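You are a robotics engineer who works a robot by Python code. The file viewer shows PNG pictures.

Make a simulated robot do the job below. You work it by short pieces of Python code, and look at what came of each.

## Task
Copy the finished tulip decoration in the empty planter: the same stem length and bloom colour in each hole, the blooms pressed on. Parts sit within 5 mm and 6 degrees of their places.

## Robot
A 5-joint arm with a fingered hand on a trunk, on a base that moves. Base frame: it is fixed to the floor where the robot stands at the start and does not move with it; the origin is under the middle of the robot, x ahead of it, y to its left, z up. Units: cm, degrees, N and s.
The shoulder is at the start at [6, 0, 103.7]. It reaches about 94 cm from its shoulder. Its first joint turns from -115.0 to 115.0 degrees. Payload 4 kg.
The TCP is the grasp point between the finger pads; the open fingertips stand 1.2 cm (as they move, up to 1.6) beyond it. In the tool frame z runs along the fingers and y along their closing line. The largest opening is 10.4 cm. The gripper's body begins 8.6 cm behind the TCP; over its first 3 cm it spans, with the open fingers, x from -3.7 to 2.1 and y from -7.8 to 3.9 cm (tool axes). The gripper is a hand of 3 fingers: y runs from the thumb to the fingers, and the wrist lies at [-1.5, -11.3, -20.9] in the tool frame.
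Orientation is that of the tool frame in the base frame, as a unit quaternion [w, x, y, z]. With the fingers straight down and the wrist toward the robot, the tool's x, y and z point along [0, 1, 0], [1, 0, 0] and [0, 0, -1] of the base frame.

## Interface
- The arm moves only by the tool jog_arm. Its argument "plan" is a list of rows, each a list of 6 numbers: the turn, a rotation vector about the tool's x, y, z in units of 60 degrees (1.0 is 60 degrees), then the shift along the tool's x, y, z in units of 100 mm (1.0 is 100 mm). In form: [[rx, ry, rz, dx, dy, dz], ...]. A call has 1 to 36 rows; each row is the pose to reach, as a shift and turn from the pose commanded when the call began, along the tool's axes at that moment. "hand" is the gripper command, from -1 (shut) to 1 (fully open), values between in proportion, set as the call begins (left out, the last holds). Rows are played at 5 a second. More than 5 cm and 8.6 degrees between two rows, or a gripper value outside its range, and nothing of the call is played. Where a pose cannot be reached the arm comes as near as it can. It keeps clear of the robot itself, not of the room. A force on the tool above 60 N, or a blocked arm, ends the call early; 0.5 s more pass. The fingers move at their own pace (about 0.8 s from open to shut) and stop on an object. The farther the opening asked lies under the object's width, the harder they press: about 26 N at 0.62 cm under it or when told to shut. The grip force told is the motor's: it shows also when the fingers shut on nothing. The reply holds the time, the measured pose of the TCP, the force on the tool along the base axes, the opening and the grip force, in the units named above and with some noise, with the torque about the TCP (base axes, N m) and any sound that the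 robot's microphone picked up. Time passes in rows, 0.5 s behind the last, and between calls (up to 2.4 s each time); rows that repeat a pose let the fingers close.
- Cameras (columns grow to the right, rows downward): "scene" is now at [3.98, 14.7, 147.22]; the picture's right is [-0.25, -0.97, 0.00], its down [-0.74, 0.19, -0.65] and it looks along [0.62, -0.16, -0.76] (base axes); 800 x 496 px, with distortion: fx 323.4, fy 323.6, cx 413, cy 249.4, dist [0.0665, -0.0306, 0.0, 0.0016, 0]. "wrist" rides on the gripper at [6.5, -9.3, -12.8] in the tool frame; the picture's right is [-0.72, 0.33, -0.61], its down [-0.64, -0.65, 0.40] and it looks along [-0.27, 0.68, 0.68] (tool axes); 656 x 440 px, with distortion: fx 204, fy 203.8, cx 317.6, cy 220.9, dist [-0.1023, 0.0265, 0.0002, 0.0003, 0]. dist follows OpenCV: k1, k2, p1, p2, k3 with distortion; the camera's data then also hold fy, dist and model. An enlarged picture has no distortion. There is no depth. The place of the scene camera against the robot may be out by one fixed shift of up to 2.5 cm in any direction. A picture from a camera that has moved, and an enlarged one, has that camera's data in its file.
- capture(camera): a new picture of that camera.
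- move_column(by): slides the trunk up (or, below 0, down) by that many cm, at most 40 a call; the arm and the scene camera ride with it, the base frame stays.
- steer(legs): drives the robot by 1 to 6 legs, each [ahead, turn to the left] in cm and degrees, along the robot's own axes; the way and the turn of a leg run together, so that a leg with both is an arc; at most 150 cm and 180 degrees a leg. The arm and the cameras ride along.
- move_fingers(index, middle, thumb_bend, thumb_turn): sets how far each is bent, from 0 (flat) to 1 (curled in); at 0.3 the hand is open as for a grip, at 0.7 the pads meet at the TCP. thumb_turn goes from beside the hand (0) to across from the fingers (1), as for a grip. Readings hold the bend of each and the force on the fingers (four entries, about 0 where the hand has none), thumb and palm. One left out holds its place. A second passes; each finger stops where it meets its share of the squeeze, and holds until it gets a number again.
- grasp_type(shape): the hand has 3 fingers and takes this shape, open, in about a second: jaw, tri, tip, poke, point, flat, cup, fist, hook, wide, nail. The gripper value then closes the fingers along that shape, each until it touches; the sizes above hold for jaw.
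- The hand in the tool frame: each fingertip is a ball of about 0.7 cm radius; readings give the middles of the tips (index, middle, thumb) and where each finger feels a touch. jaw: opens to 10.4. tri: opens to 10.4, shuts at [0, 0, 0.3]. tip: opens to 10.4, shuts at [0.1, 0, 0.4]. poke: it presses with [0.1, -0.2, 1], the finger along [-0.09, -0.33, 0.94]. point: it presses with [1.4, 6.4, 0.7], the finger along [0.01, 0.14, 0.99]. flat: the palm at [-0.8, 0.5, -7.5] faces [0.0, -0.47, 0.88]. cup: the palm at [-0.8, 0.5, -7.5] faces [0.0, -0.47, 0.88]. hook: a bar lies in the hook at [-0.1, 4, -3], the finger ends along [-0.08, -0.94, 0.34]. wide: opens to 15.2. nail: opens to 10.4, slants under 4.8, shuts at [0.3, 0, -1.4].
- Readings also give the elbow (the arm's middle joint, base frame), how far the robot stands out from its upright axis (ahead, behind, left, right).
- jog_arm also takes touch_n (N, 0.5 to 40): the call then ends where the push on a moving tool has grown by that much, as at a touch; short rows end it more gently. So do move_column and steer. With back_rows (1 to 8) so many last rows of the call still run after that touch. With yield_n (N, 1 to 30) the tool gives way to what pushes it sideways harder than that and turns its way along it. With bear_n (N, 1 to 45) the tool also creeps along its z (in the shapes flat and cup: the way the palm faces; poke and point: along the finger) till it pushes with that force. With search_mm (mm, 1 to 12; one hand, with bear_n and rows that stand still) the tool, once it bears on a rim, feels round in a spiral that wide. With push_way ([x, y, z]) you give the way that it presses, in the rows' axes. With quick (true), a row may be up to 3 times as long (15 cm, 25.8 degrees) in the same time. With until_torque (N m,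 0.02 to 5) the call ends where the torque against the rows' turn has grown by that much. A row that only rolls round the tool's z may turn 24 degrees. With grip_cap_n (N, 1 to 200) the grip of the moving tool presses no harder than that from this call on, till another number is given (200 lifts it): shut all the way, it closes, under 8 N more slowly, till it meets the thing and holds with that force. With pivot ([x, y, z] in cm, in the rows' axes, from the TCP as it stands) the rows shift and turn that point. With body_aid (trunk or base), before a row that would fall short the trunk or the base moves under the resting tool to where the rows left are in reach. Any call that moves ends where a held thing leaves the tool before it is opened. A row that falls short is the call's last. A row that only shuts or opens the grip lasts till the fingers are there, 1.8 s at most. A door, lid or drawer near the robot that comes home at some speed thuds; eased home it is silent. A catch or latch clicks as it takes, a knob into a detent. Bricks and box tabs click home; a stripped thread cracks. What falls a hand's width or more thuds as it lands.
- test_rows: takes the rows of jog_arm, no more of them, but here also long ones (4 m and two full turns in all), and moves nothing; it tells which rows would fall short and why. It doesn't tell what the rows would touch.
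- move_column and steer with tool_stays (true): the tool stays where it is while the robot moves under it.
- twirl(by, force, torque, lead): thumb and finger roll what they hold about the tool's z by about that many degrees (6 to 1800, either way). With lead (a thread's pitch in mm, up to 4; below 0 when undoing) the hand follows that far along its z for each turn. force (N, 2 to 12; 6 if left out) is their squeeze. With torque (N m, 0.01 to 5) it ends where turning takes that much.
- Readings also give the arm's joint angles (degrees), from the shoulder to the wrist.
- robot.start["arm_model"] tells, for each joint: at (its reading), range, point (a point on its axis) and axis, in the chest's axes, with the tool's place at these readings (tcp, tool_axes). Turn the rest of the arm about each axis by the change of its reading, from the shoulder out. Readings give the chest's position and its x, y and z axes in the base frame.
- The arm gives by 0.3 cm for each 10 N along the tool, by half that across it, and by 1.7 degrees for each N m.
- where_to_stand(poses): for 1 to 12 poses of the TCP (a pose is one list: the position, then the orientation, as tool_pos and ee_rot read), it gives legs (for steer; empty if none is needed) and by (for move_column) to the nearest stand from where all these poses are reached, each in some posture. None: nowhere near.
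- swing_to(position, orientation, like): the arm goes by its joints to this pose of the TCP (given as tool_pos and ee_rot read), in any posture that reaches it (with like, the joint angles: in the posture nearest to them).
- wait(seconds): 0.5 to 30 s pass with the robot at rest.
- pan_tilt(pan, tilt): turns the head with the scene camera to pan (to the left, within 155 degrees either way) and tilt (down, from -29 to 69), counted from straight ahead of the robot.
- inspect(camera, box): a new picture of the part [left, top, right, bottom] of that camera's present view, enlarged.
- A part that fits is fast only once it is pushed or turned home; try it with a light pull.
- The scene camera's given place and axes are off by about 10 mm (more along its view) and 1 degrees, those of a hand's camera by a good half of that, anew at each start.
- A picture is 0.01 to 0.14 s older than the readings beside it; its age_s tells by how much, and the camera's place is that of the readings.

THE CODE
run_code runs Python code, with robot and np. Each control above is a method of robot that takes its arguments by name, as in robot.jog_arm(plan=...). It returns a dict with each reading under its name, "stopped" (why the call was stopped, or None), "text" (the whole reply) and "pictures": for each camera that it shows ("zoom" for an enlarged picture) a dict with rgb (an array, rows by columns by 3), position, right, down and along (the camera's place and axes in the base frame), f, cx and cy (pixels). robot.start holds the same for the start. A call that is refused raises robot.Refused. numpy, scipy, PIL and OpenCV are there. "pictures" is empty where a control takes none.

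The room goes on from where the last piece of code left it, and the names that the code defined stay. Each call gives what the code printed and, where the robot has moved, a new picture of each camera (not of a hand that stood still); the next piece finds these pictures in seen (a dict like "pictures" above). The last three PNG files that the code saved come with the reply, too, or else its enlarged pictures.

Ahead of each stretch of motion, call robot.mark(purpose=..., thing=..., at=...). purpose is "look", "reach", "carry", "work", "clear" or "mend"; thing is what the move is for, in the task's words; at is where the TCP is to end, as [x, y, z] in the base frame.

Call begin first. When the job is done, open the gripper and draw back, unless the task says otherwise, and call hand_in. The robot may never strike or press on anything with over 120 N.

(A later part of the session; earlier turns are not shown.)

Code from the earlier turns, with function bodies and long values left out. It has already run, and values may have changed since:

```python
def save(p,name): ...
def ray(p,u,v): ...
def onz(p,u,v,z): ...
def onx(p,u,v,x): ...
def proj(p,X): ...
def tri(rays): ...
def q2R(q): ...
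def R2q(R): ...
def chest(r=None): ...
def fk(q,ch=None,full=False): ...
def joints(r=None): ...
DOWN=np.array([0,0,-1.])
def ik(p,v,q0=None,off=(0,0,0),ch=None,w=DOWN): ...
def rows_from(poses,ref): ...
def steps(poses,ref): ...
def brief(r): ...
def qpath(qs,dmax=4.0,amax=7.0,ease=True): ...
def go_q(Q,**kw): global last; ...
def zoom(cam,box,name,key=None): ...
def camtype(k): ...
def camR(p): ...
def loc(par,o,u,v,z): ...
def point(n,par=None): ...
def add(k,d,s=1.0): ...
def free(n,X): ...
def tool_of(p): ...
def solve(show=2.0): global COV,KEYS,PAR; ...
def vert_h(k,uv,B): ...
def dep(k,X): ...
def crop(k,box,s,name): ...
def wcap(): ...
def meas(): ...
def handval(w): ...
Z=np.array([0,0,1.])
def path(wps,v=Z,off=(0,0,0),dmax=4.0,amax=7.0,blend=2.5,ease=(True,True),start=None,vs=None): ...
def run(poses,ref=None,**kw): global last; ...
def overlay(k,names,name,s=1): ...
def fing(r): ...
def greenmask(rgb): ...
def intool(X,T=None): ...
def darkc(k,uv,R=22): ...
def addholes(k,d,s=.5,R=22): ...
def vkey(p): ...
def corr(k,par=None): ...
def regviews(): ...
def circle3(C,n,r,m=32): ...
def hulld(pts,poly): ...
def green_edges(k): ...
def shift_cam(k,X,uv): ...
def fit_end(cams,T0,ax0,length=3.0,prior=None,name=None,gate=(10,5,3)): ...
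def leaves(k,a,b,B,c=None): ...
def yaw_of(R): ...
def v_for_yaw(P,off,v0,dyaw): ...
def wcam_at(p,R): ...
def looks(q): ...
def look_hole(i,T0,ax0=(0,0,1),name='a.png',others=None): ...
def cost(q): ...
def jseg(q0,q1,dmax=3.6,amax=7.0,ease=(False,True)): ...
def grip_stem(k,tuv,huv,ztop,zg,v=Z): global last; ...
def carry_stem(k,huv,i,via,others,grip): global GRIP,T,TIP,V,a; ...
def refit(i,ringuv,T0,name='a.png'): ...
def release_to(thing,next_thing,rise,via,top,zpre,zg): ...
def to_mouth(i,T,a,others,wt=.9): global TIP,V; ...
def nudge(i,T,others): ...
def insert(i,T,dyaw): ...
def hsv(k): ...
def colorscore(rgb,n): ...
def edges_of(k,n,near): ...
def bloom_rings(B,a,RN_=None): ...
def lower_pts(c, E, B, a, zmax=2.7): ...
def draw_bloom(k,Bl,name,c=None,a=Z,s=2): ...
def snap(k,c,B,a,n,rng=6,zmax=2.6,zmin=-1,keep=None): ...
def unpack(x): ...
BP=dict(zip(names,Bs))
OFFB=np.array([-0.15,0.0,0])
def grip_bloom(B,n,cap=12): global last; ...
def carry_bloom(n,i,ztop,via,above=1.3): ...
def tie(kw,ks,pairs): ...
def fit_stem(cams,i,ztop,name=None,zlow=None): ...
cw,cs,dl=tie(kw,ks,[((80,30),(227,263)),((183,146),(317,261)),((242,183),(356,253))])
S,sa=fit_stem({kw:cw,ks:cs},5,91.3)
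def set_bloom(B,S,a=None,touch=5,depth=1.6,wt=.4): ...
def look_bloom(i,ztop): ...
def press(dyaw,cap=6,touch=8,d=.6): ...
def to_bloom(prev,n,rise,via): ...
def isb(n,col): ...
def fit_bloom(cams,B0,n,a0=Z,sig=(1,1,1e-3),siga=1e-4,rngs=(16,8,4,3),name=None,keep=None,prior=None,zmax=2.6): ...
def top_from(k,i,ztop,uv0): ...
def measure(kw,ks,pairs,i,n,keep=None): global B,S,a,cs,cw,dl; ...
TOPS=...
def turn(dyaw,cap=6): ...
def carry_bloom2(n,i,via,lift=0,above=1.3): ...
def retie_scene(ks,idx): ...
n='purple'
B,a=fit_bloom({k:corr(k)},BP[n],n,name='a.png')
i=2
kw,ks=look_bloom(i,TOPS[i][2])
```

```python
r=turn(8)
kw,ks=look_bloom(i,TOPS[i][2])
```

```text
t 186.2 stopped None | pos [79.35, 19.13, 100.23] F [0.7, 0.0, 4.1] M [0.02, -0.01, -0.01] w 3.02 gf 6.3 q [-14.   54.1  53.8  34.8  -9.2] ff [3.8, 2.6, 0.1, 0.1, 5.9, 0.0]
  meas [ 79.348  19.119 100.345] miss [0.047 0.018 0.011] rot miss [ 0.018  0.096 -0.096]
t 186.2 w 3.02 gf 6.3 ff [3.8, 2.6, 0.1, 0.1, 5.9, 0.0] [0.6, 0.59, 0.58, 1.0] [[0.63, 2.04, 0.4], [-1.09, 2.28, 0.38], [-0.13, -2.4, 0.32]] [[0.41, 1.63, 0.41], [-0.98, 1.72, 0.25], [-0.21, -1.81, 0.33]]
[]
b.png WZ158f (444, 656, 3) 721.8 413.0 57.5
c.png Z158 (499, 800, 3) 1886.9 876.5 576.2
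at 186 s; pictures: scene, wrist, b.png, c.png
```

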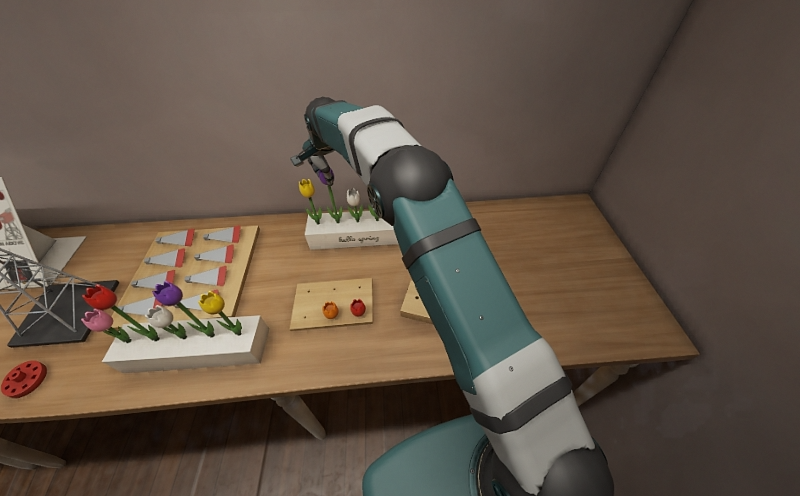

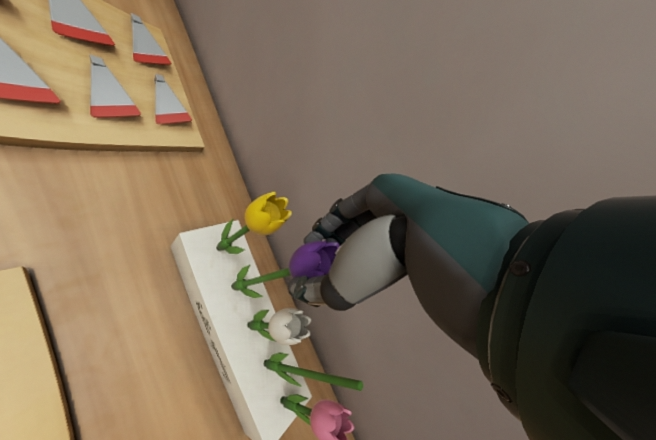

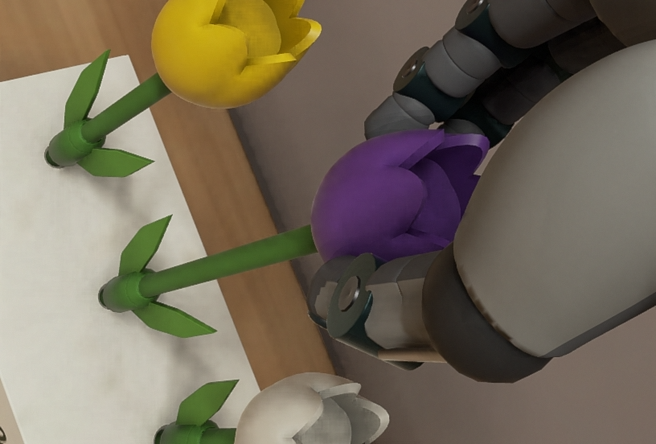

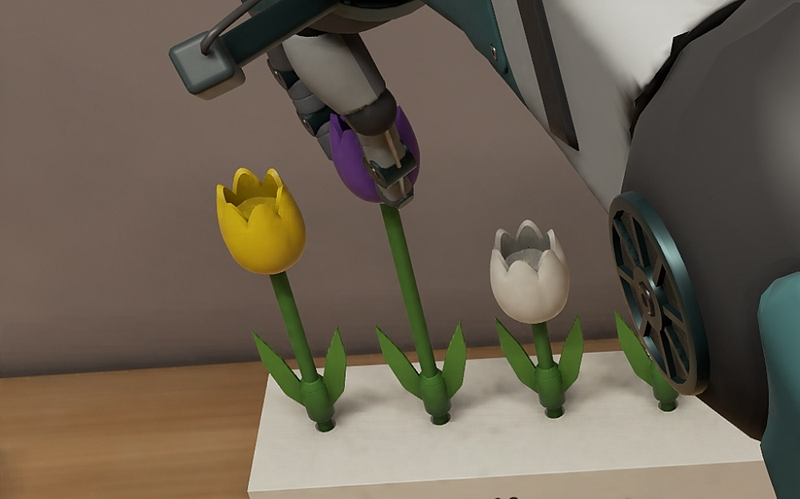

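```python
leaves(ks,(376,326),(460,321),point('E.h2'))
leaves(kw,(172,214),(217,332),point('E.h2')); leaves(kw,(110,48),(154,161),point('E.h1'))
print(yaw_of(meas()[1]))
```

```text
leaves z 89.52 off 0.07 span 4.18 yaw -9.9
leaves z 89.88 off 0.09 span 4.21 yaw -10.6
leaves z 90.04 off 0.01 span 4.18 yaw -10.2
21.277669548419645
at 186 s; pictures: none, as the robot has not moved
```

```python
n='red'
k=to_bloom('purple',n,5.3,[[70.5,18,105.3]])
B,a=fit_bloom({k:corr(k)},BP[n],n,name='a.png'); print(B,BP[n])
```

```text
t 188.7 stopped None | pos [79.45, 19.32, 105.17] F [0.5, -0.4, -0.3] M [0.0, -0.01, 0.01] w 5.8 gf 0.0 q [-14.   52.1  49.3  41.3  -9.2] ff [0.1, 0.0, 0.0, 0.0, 0.0, 0.0]
  meas [ 79.363  19.247 105.22 ] miss [ 0.015  0.128 -0.425] rot miss [-0.137 -0.028  0.082]
[-20.033  26.07   65.387 -23.706  -5.474] [-14.254  43.002 128.863  34.506  -0.006]
t 191.8 stopped None | pos [49.99, 17.74, 80.96] F [0.3, 0.2, 0.4] M [0.02, 0.01, -0.03] w 5.8 gf 0.1 q [-20.1  39.1 127.8 -23.9   0.2] ff [0.1, 0.0, 0.0, 0.1, 0.0, 0.0]
  meas [50.038 17.616 80.951] miss [-0.247 -0.02   0.05 ] rot miss [ 0.111 -0.037 -0.105]
t 191.8 w 5.8 gf 0.1 ff [0.1, 0.0, 0.0, 0.1, 0.0, 0.0] [0.48, 0.48, 0.48, 1.0] [[0.59, 3.56, 0.37], [-1.04, 3.51, 0.42], [-0.02, -3.74, 0.39]] None
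b.png WZ159f (444, 656, 3) 670.1 354.8 86.5
fit n [69] med 0.18
[50.509 17.538 77.101] [50.336 17.495 77.101]
at 192 s; pictures: scene, wrist, b.png, a.png
```

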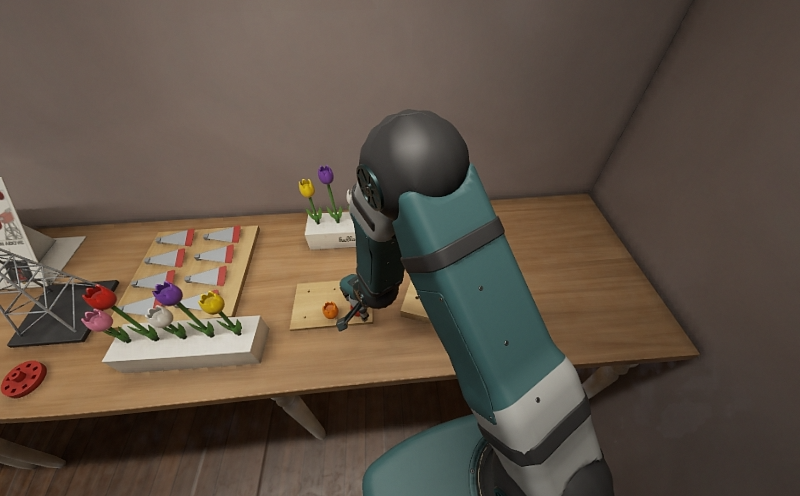

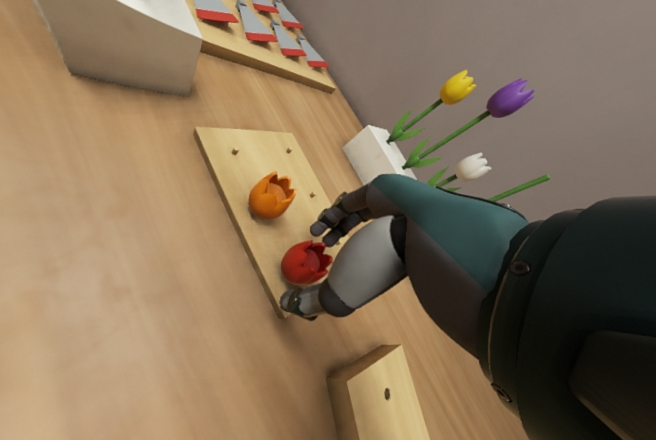

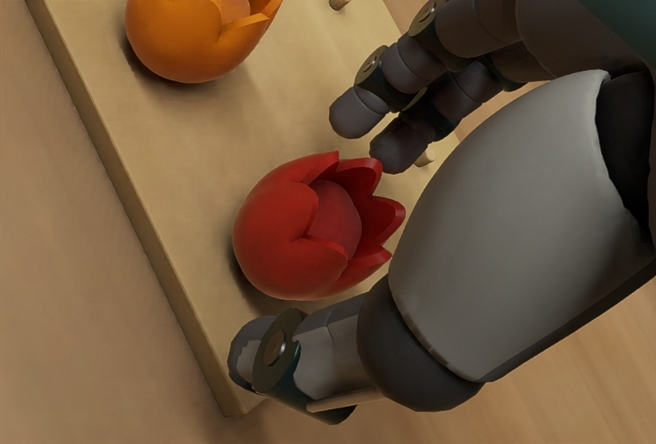

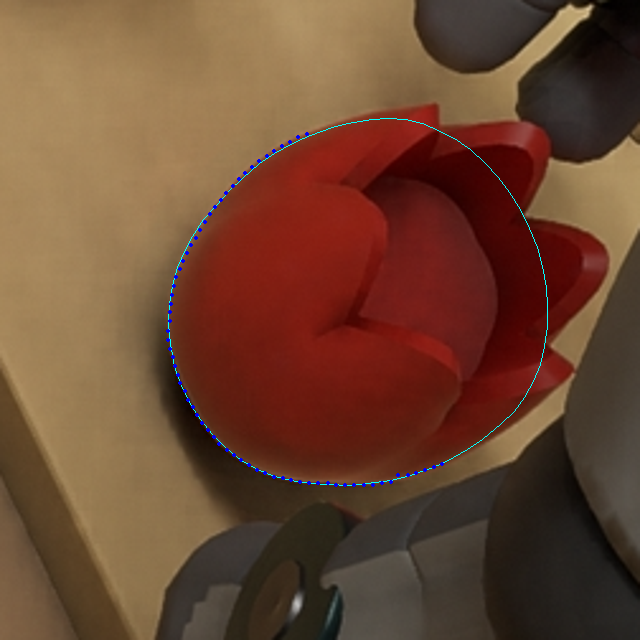

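```python
k=grip_bloom(B,n)
B2,a2=fit_bloom({k:corr(k)},B,n,name='a.png'); BOT=intool(B2); VB=-meas()[1].T@a2; print(B2,BOT,VB)
```

```text
t 192.9 stopped None | pos [50.61, 17.85, 79.79] F [0.3, 0.7, 1.1] M [-0.02, 0.0, -0.04] w 4.63 gf 0.0 q [-19.9  41.6 125.9 -24.5   0. ] ff [0.0, 0.0, 0.0, 0.0, 0.0, 0.0]
  meas [50.699 17.636 79.896] miss [ 0.242 -0.043  0.195] rot miss [-0.07  -0.014 -0.127]
t 195.1 stopped None | pos [50.6, 17.86, 79.8] F [-0.8, 0.6, 0.3] M [0.0, 0.02, 0.04] w 3.03 gf 12.1 q [-19.9  41.6 125.9 -24.6   0. ] ff [8.1, 3.6, 0.0, 0.0, 11.5, 0.0]
t 195.1 w 3.03 gf 12.1 ff [8.1, 3.6, 0.0, 0.0, 11.5, 0.0] [0.59, 0.59, 0.58, 1.0] [[0.58, 2.2, 0.38], [-1.11, 2.15, 0.38], [0.01, -2.39, 0.24]] [[0.55, 1.84, 0.49], [-0.96, 1.72, 0.48], [-0.12, -1.94, 0.26]]
b.png WZ160f (444, 656, 3) 796.8 359.5 63.1
fit n [42] med 0.32
[50.889 17.585 77.101] [-0.116  0.174  2.809] [ 0.001 -0.     1.   ]
at 195 s; pictures: scene, wrist, b.png, a.png
```

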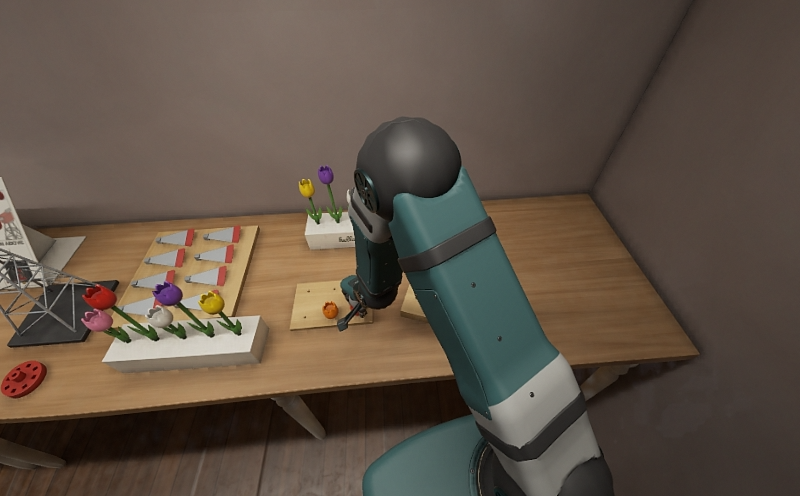

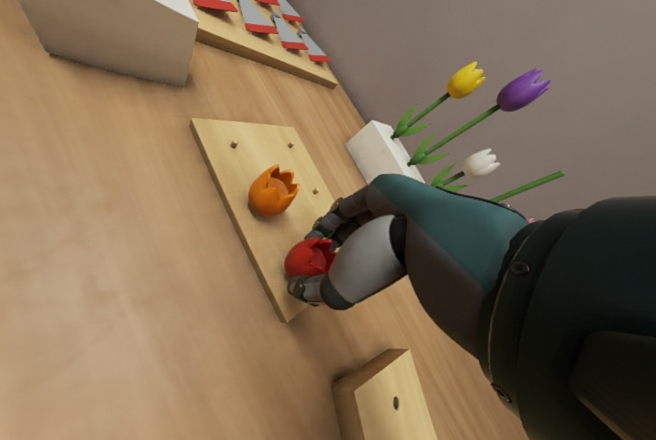

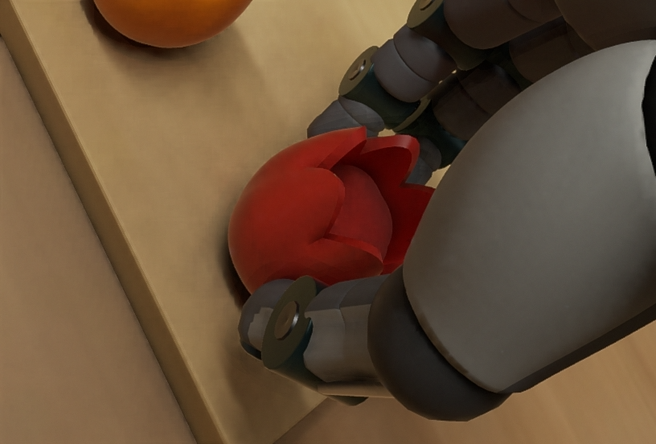

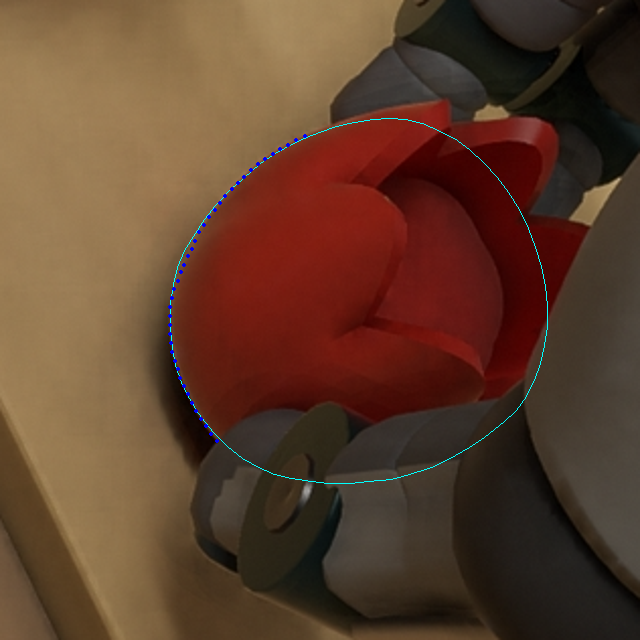

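```python
i=4
robot.mark(purpose='carry',thing=n+' bloom',at=[float(TOPS[i][0]),float(TOPS[i][1]),float(TOPS[i][2]+1.3+2.7)])
kw,ks=carry_bloom2(n,i,[[69.5,8.3,102]],lift=7)
```

```text
[-19.871  25.019  68.411 -22.721  -0.124] [ -4.529  42.955 127.897  32.647  -0.124]
t 198.3 stopped None | pos [77.4, 7.12, 103.07] F [-0.2, 0.1, -0.2] M [0.01, 0.0, 0.0] w 3.03 gf 12.1 q [-4.5 43.3 68.6 30.9 -0.4] ff [7.9, 3.8, 0.1, 0.1, 11.0, 0.1]
  meas [ 77.394   7.022 103.228] miss [ 0.037 -0.055 -0.32 ] rot miss [-0.225 -0.091  0.142]
t 198.3 w 3.03 gf 12.1 ff [7.9, 3.8, 0.1, 0.1, 11.0, 0.1] [0.59, 0.59, 0.58, 1.0] [[0.58, 2.2, 0.38], [-1.1, 2.21, 0.26], [0.01, -2.39, 0.24]] [[0.47, 1.79, 0.38], [-0.97, 1.7, 0.27], [-0.1, -1.85, 0.32]]
b.png WZ161f (444, 656, 3) 721.8 413.0 57.5
c.png Z161 (499, 800, 3) 1892.5 629.6 588.8
at 198 s; pictures: scene, wrist, b.png, c.png
```

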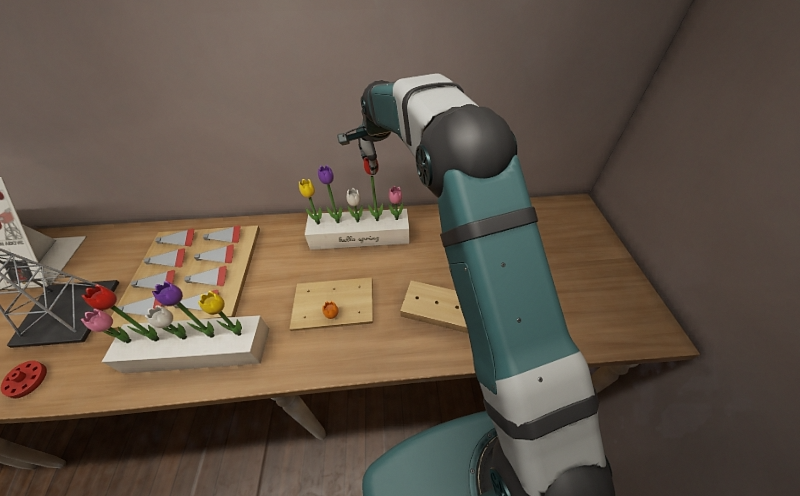

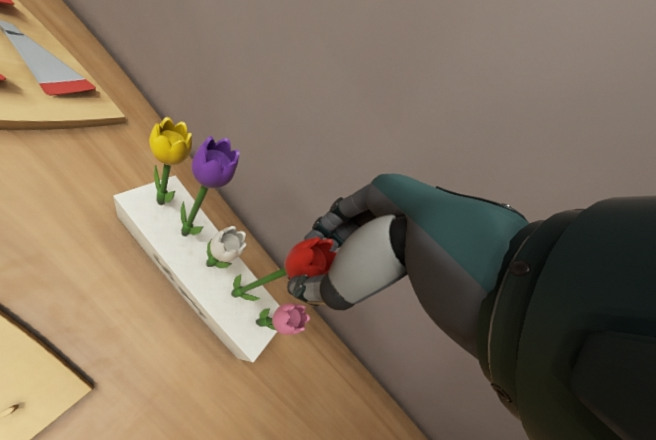

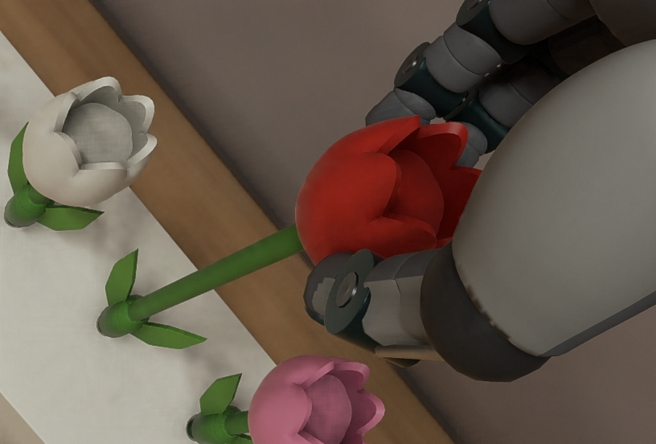

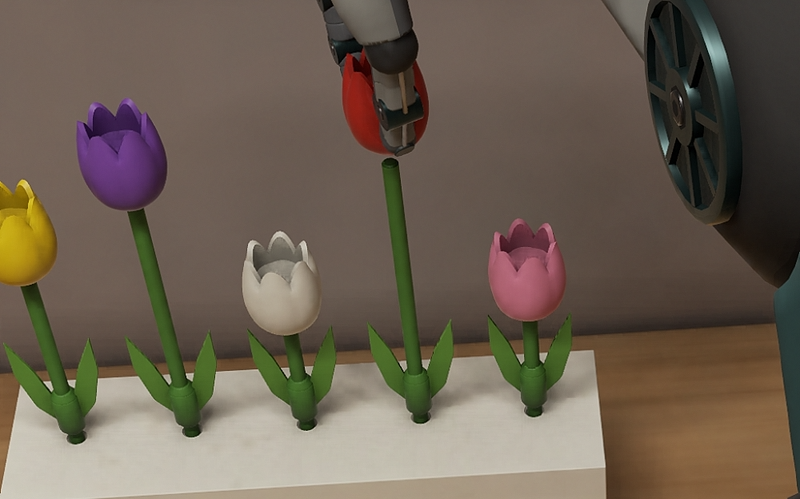

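```python
print(proj(corr(ks),TOPS[4]))
retie_scene(ks,[4])
measure(kw,ks,[((27,121),(248,328)),((104,213),(333,324)),((137,249),(367,322)),((207,339),(451,319)),((241,374),(487,314))],i,n,keep={kw:lambda p:p[1]<250})
leaves(ks,(367,322),(451,319),point('E.h4')); leaves(kw,(137,249),(207,339),point('E.h4'),c=cw)
```

```text
[[389.138 160.791]]
stem 4 top-h [-0.139  0.055 16.635] px [389.016 162.383] bias -1.15
scene shift [[-0.1, 1.6]]
wrist shift [ 0.044 -0.112 -0.116] bias -1.83 leaf res [[3.1, 0.1], [1.1, 0.7], [-1.7, 0.6], [-1.2, 0.7], [-0.1, -2.0]]
predicted bloom - stem top [ 0.086 -0.178  0.864]
fit n [36, 56] med 0.21
bloom - stem top [ 0.007 -0.212  1.008] axis [0.004 0.026 1.   ] in tool [-0.144  0.092  2.665] top px [[389.016 162.383]]
leaves z 89.72 off 0.03 span 4.21 yaw -11.9
leaves z 89.94 off 0.01 span 4.17 yaw -12.1
at 198 s; pictures: a.png
```

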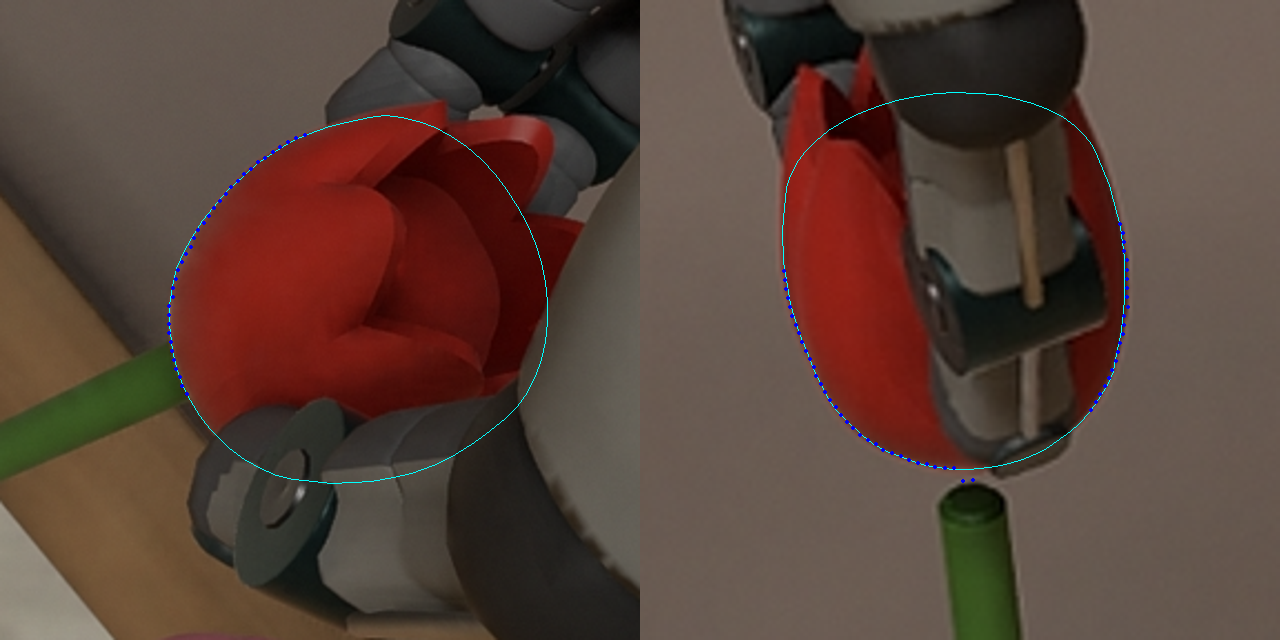

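```python
robot.mark(purpose='work',thing=n+' bloom',at=[float(S[0]),float(S[1]),float(S[2]-1.5+2.7)])
r=set_bloom(B,S,a,touch=8,depth=2.0)
kw,ks=look_bloom(i,TOPS[i][2])
```

```text
t 201.2 stopped None | pos [77.47, 7.35, 100.28] F [0.3, 0.0, 0.3] M [-0.01, -0.01, 0.0] w 2.95 gf 12.1 q [-4.7 45.3 69.7 28.   0.6] ff [6.9, 4.5, 0.0, 0.0, 10.6, 0.1]
  meas [ 77.473   7.261 100.367] miss [0.089 0.053 0.146] rot miss [-0.073  0.261 -0.094]
t 201.2 w 2.95 gf 12.1 ff [6.9, 4.5, 0.0, 0.0, 10.6, 0.1] [0.6, 0.59, 0.58, 1.0] [[0.59, 2.1, 0.48], [-1.05, 2.2, 0.42], [0.08, -2.28, 0.32]] [[0.42, 1.73, 0.35], [-0.98, 1.69, 0.42], [-0.03, -1.78, 0.3]]
bottom - stem top [ 0.077  0.05  -1.855] []
b.png WZ162f (444, 656, 3) 721.8 413.0 57.5
c.png Z162 (499, 800, 3) 1892.5 629.6 588.8
at 201 s; pictures: scene, wrist, b.png, c.png
```

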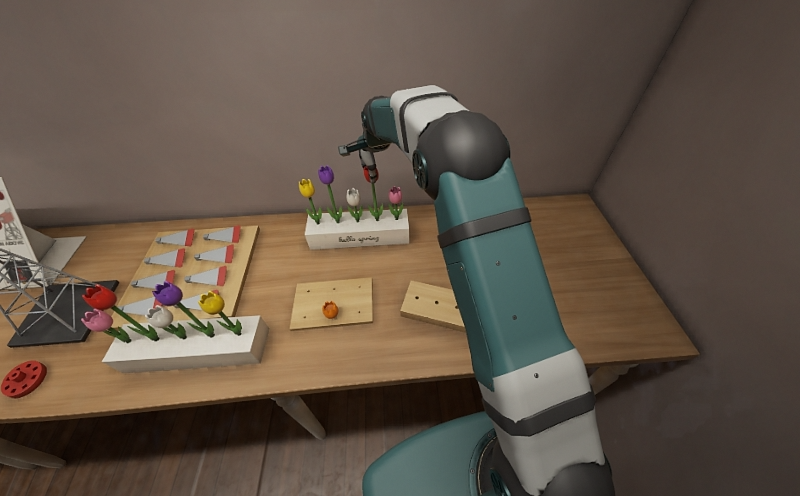

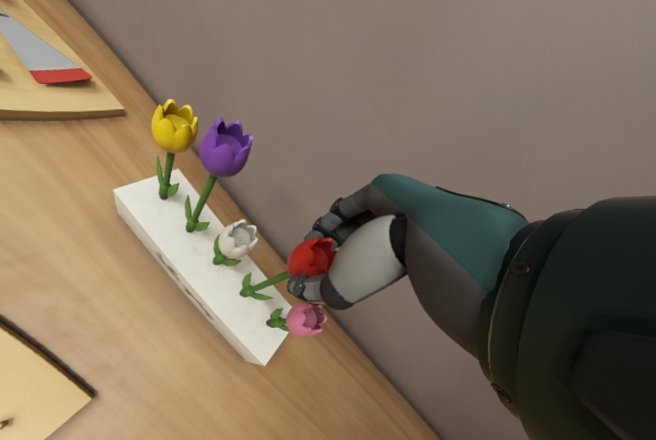

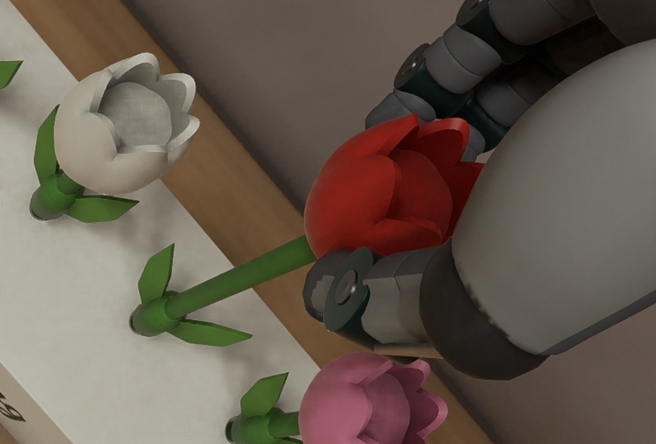

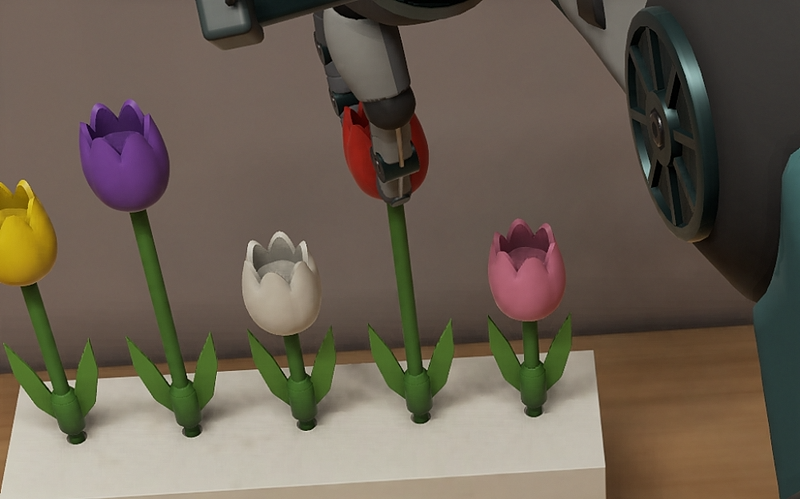

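```python
r=press(0,cap=14,touch=8,d=.45)
kw,ks=look_bloom(i,TOPS[i][2])
```

```text
t 202.3 stopped None | pos [77.55, 7.42, 100.23] F [-0.2, 0.4, 7.9] M [0.03, -0.01, 0.0] w 3.07 gf 13.4 q [-4.7 45.5 69.7 27.6  0.6] ff [8.9, 6.0, 0.0, 0.1, 14.6, 0.1]
  meas [ 77.458   7.378 100.197] miss [-0.015  0.118  0.279] rot miss [ 0.112 -0.239 -0.202]
t 202.3 w 3.07 gf 13.4 ff [8.9, 6.0, 0.0, 0.1, 14.6, 0.1] [0.6, 0.6, 0.58, 1.0] [[0.65, 2.02, 0.32], [-1.16, 2.18, 0.31], [0.08, -2.28, 0.32]] [[0.33, 1.57, 0.32], [-0.97, 1.61, 0.33], [0.02, -1.93, 0.28]]
['heard: snap'] sank -0.17051497397623905
b.png WZ163f (444, 656, 3) 721.8 413.0 57.5
c.png Z163 (499, 800, 3) 1892.5 629.6 588.8
at 202 s; pictures: scene, wrist, b.png, c.png
```

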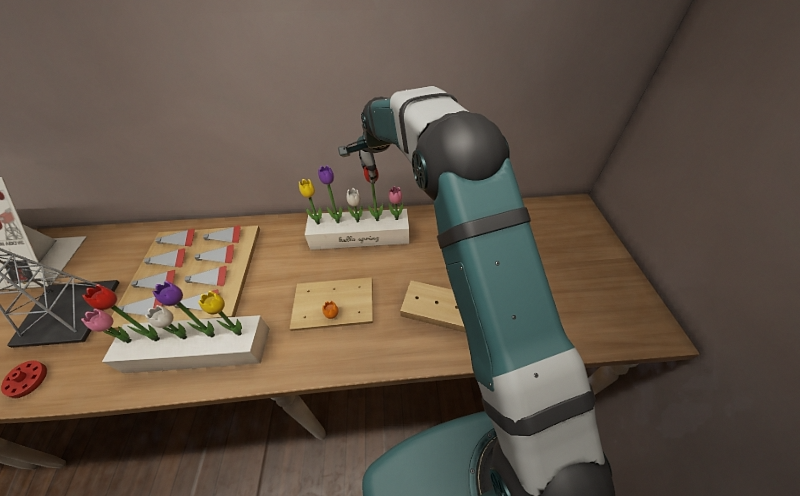

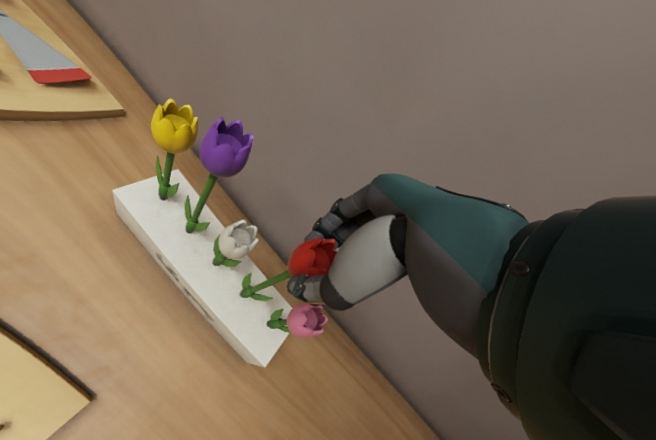

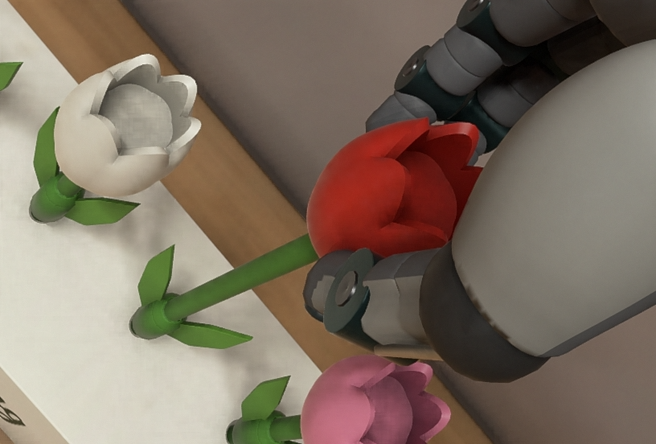

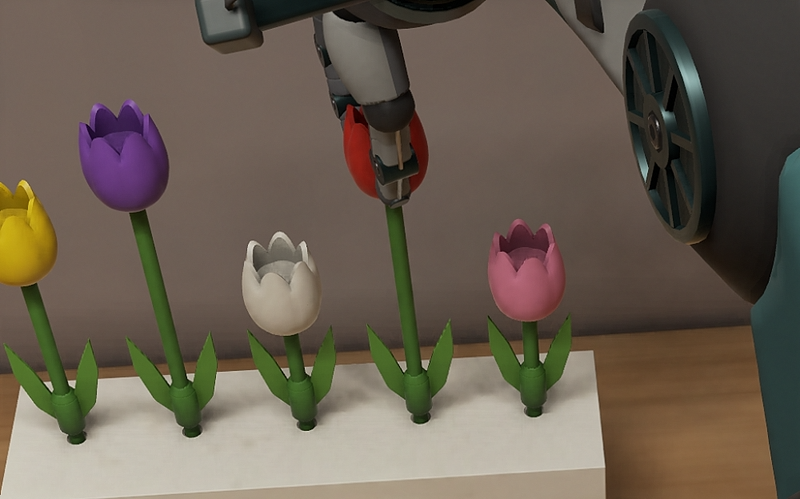

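```python
tp,tR=meas(); Vn=tR.T@DOWN; G=tp+tR@OFFB
robot.mark(purpose='clear',thing='red bloom',at=[60.,-2.,108.])
ps=path([G+[0,0,7.5],[60,-2,108]],vs=[Vn,Z],off=OFFB,dmax=2.6,blend=2.0)
r=run([(tp,tR)]*2+ps,hand=handval(6.5)); fing(r)
zoom('scene',[285,150,430,255],'a.png','Zfin')
zoom('scene',[70,270,280,385],'c.png','Zmod')
```

```text
t 207.0 stopped None | pos [59.98, -2.2, 107.56] F [-0.5, 0.8, 0.4] M [-0.03, -0.05, 0.0] w 6.46 gf 0.1 q [  3.8  12.1 109.8  21.4  -0.4] ff [0.1, 0.0, 0.0, 0.1, 0.0, 0.0]
  meas [ 60.182  -2.162 107.477] miss [ 0.172 -0.312 -0.523] rot miss [-0.264  0.296  0.087]
t 207.0 w 6.46 gf 0.1 ff [0.1, 0.0, 0.0, 0.1, 0.0, 0.0] [0.45, 0.45, 0.45, 0.99] [[0.54, 3.89, 0.36], [-1.19, 3.87, 0.34], [0.04, -3.99, 0.29]] None
a.png Zfin (499, 800, 3) 1548.6 663.2 472.5
c.png Zmod (499, 800, 3) 1280.6 1318.1 -53.6
at 207 s; pictures: scene, wrist, a.png, c.png
```

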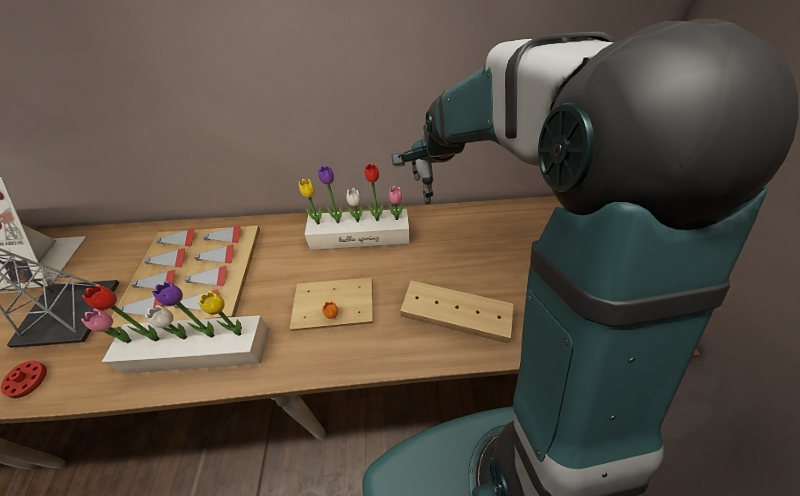

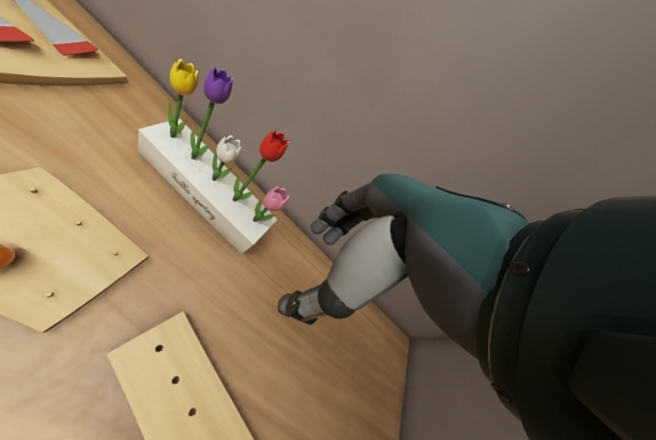

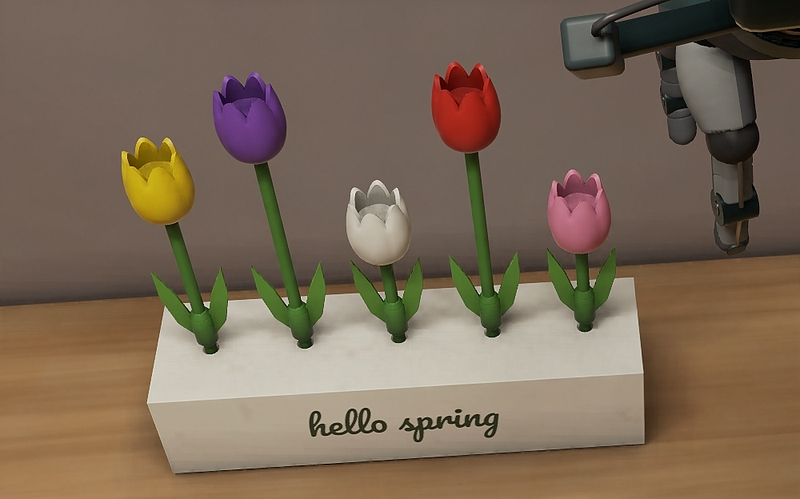

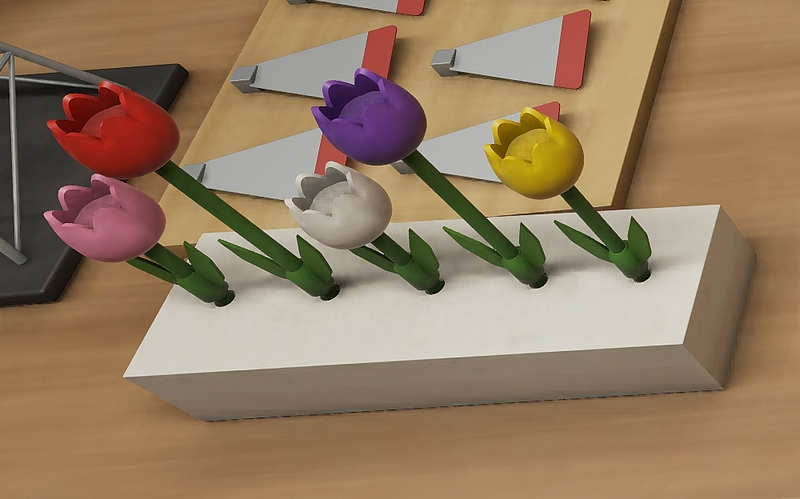

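```python
zoom('wrist',[130,45,320,255],'b.png','WZ170f')
cs=corr('Zfin')
want={1:('yellow',11.09),2:('purple',15.09),3:('white',7.09),4:('red',15.09),5:('pink',7.09)}
for j,(c_,hz) in want.items():
    h=point('E.h%d'%j)
    try:
        Bf,af=fit_bloom({'Zfin':cs},h+[0,0,hz],c_,sig=(.15,.5,.5),siga=.02,rngs=(8,4,3))
        print(j,c_,'offset from the model place',Bf-h-[0,0,hz],'lean',np.degrees(np.arccos(af[2])).round(1))
    except Exception as e: print(j,c_,e)
for j,(a_,b_) in {1:((151,272),(221,266)),2:((251,267),(321,262)),3:((350,261),(419,258)),4:((449,256),(518,252)),5:((547,251),(615,248))}.items():
    leaves('Zfin',a_,b_,point('E.h%d'%j))
```

```text
b.png WZ170f (444, 656, 3) 389.2 524.5 373.1
fit n [71] med 0.13
1 yellow offset from the model place [0.006 0.02  0.033] lean 0.1
fit n [71] med 0.16
2 purple offset from the model place [-0.02  -0.     0.052] lean 0.1
fit n [71] med 0.12
3 white offset from the model place [-0.01   0.004 -0.032] lean 0.2
fit n [71] med 0.14
4 red offset from the model place [-0.01  -0.045  0.027] lean 0.1
fit n [71] med 0.1
5 pink offset from the model place [-0.009 -0.05  -0.02 ] lean 0.1
leaves z 89.66 off 0.02 span 4.19 yaw -7.6
leaves z 89.58 off 0.03 span 4.23 yaw -8.8
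leaves z 89.54 off 0.01 span 4.21 yaw -11.3
leaves z 89.54 off 0.06 span 4.24 yaw -10.0
leaves z 89.46 off 0.06 span 4.20 yaw -11.2
at 207 s; pictures: b.png
```

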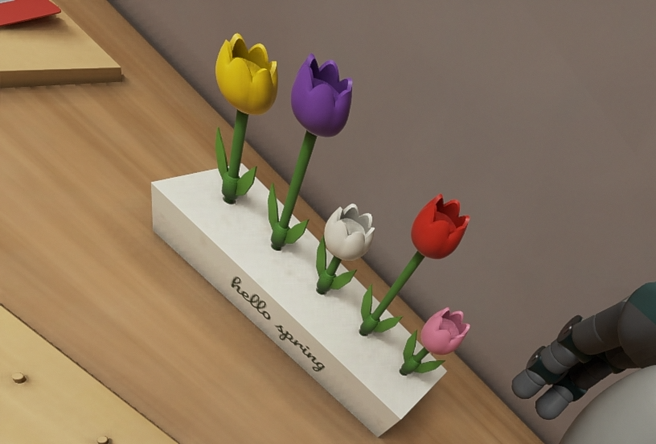

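Request:
hand_in()

```text
Handed in.
```

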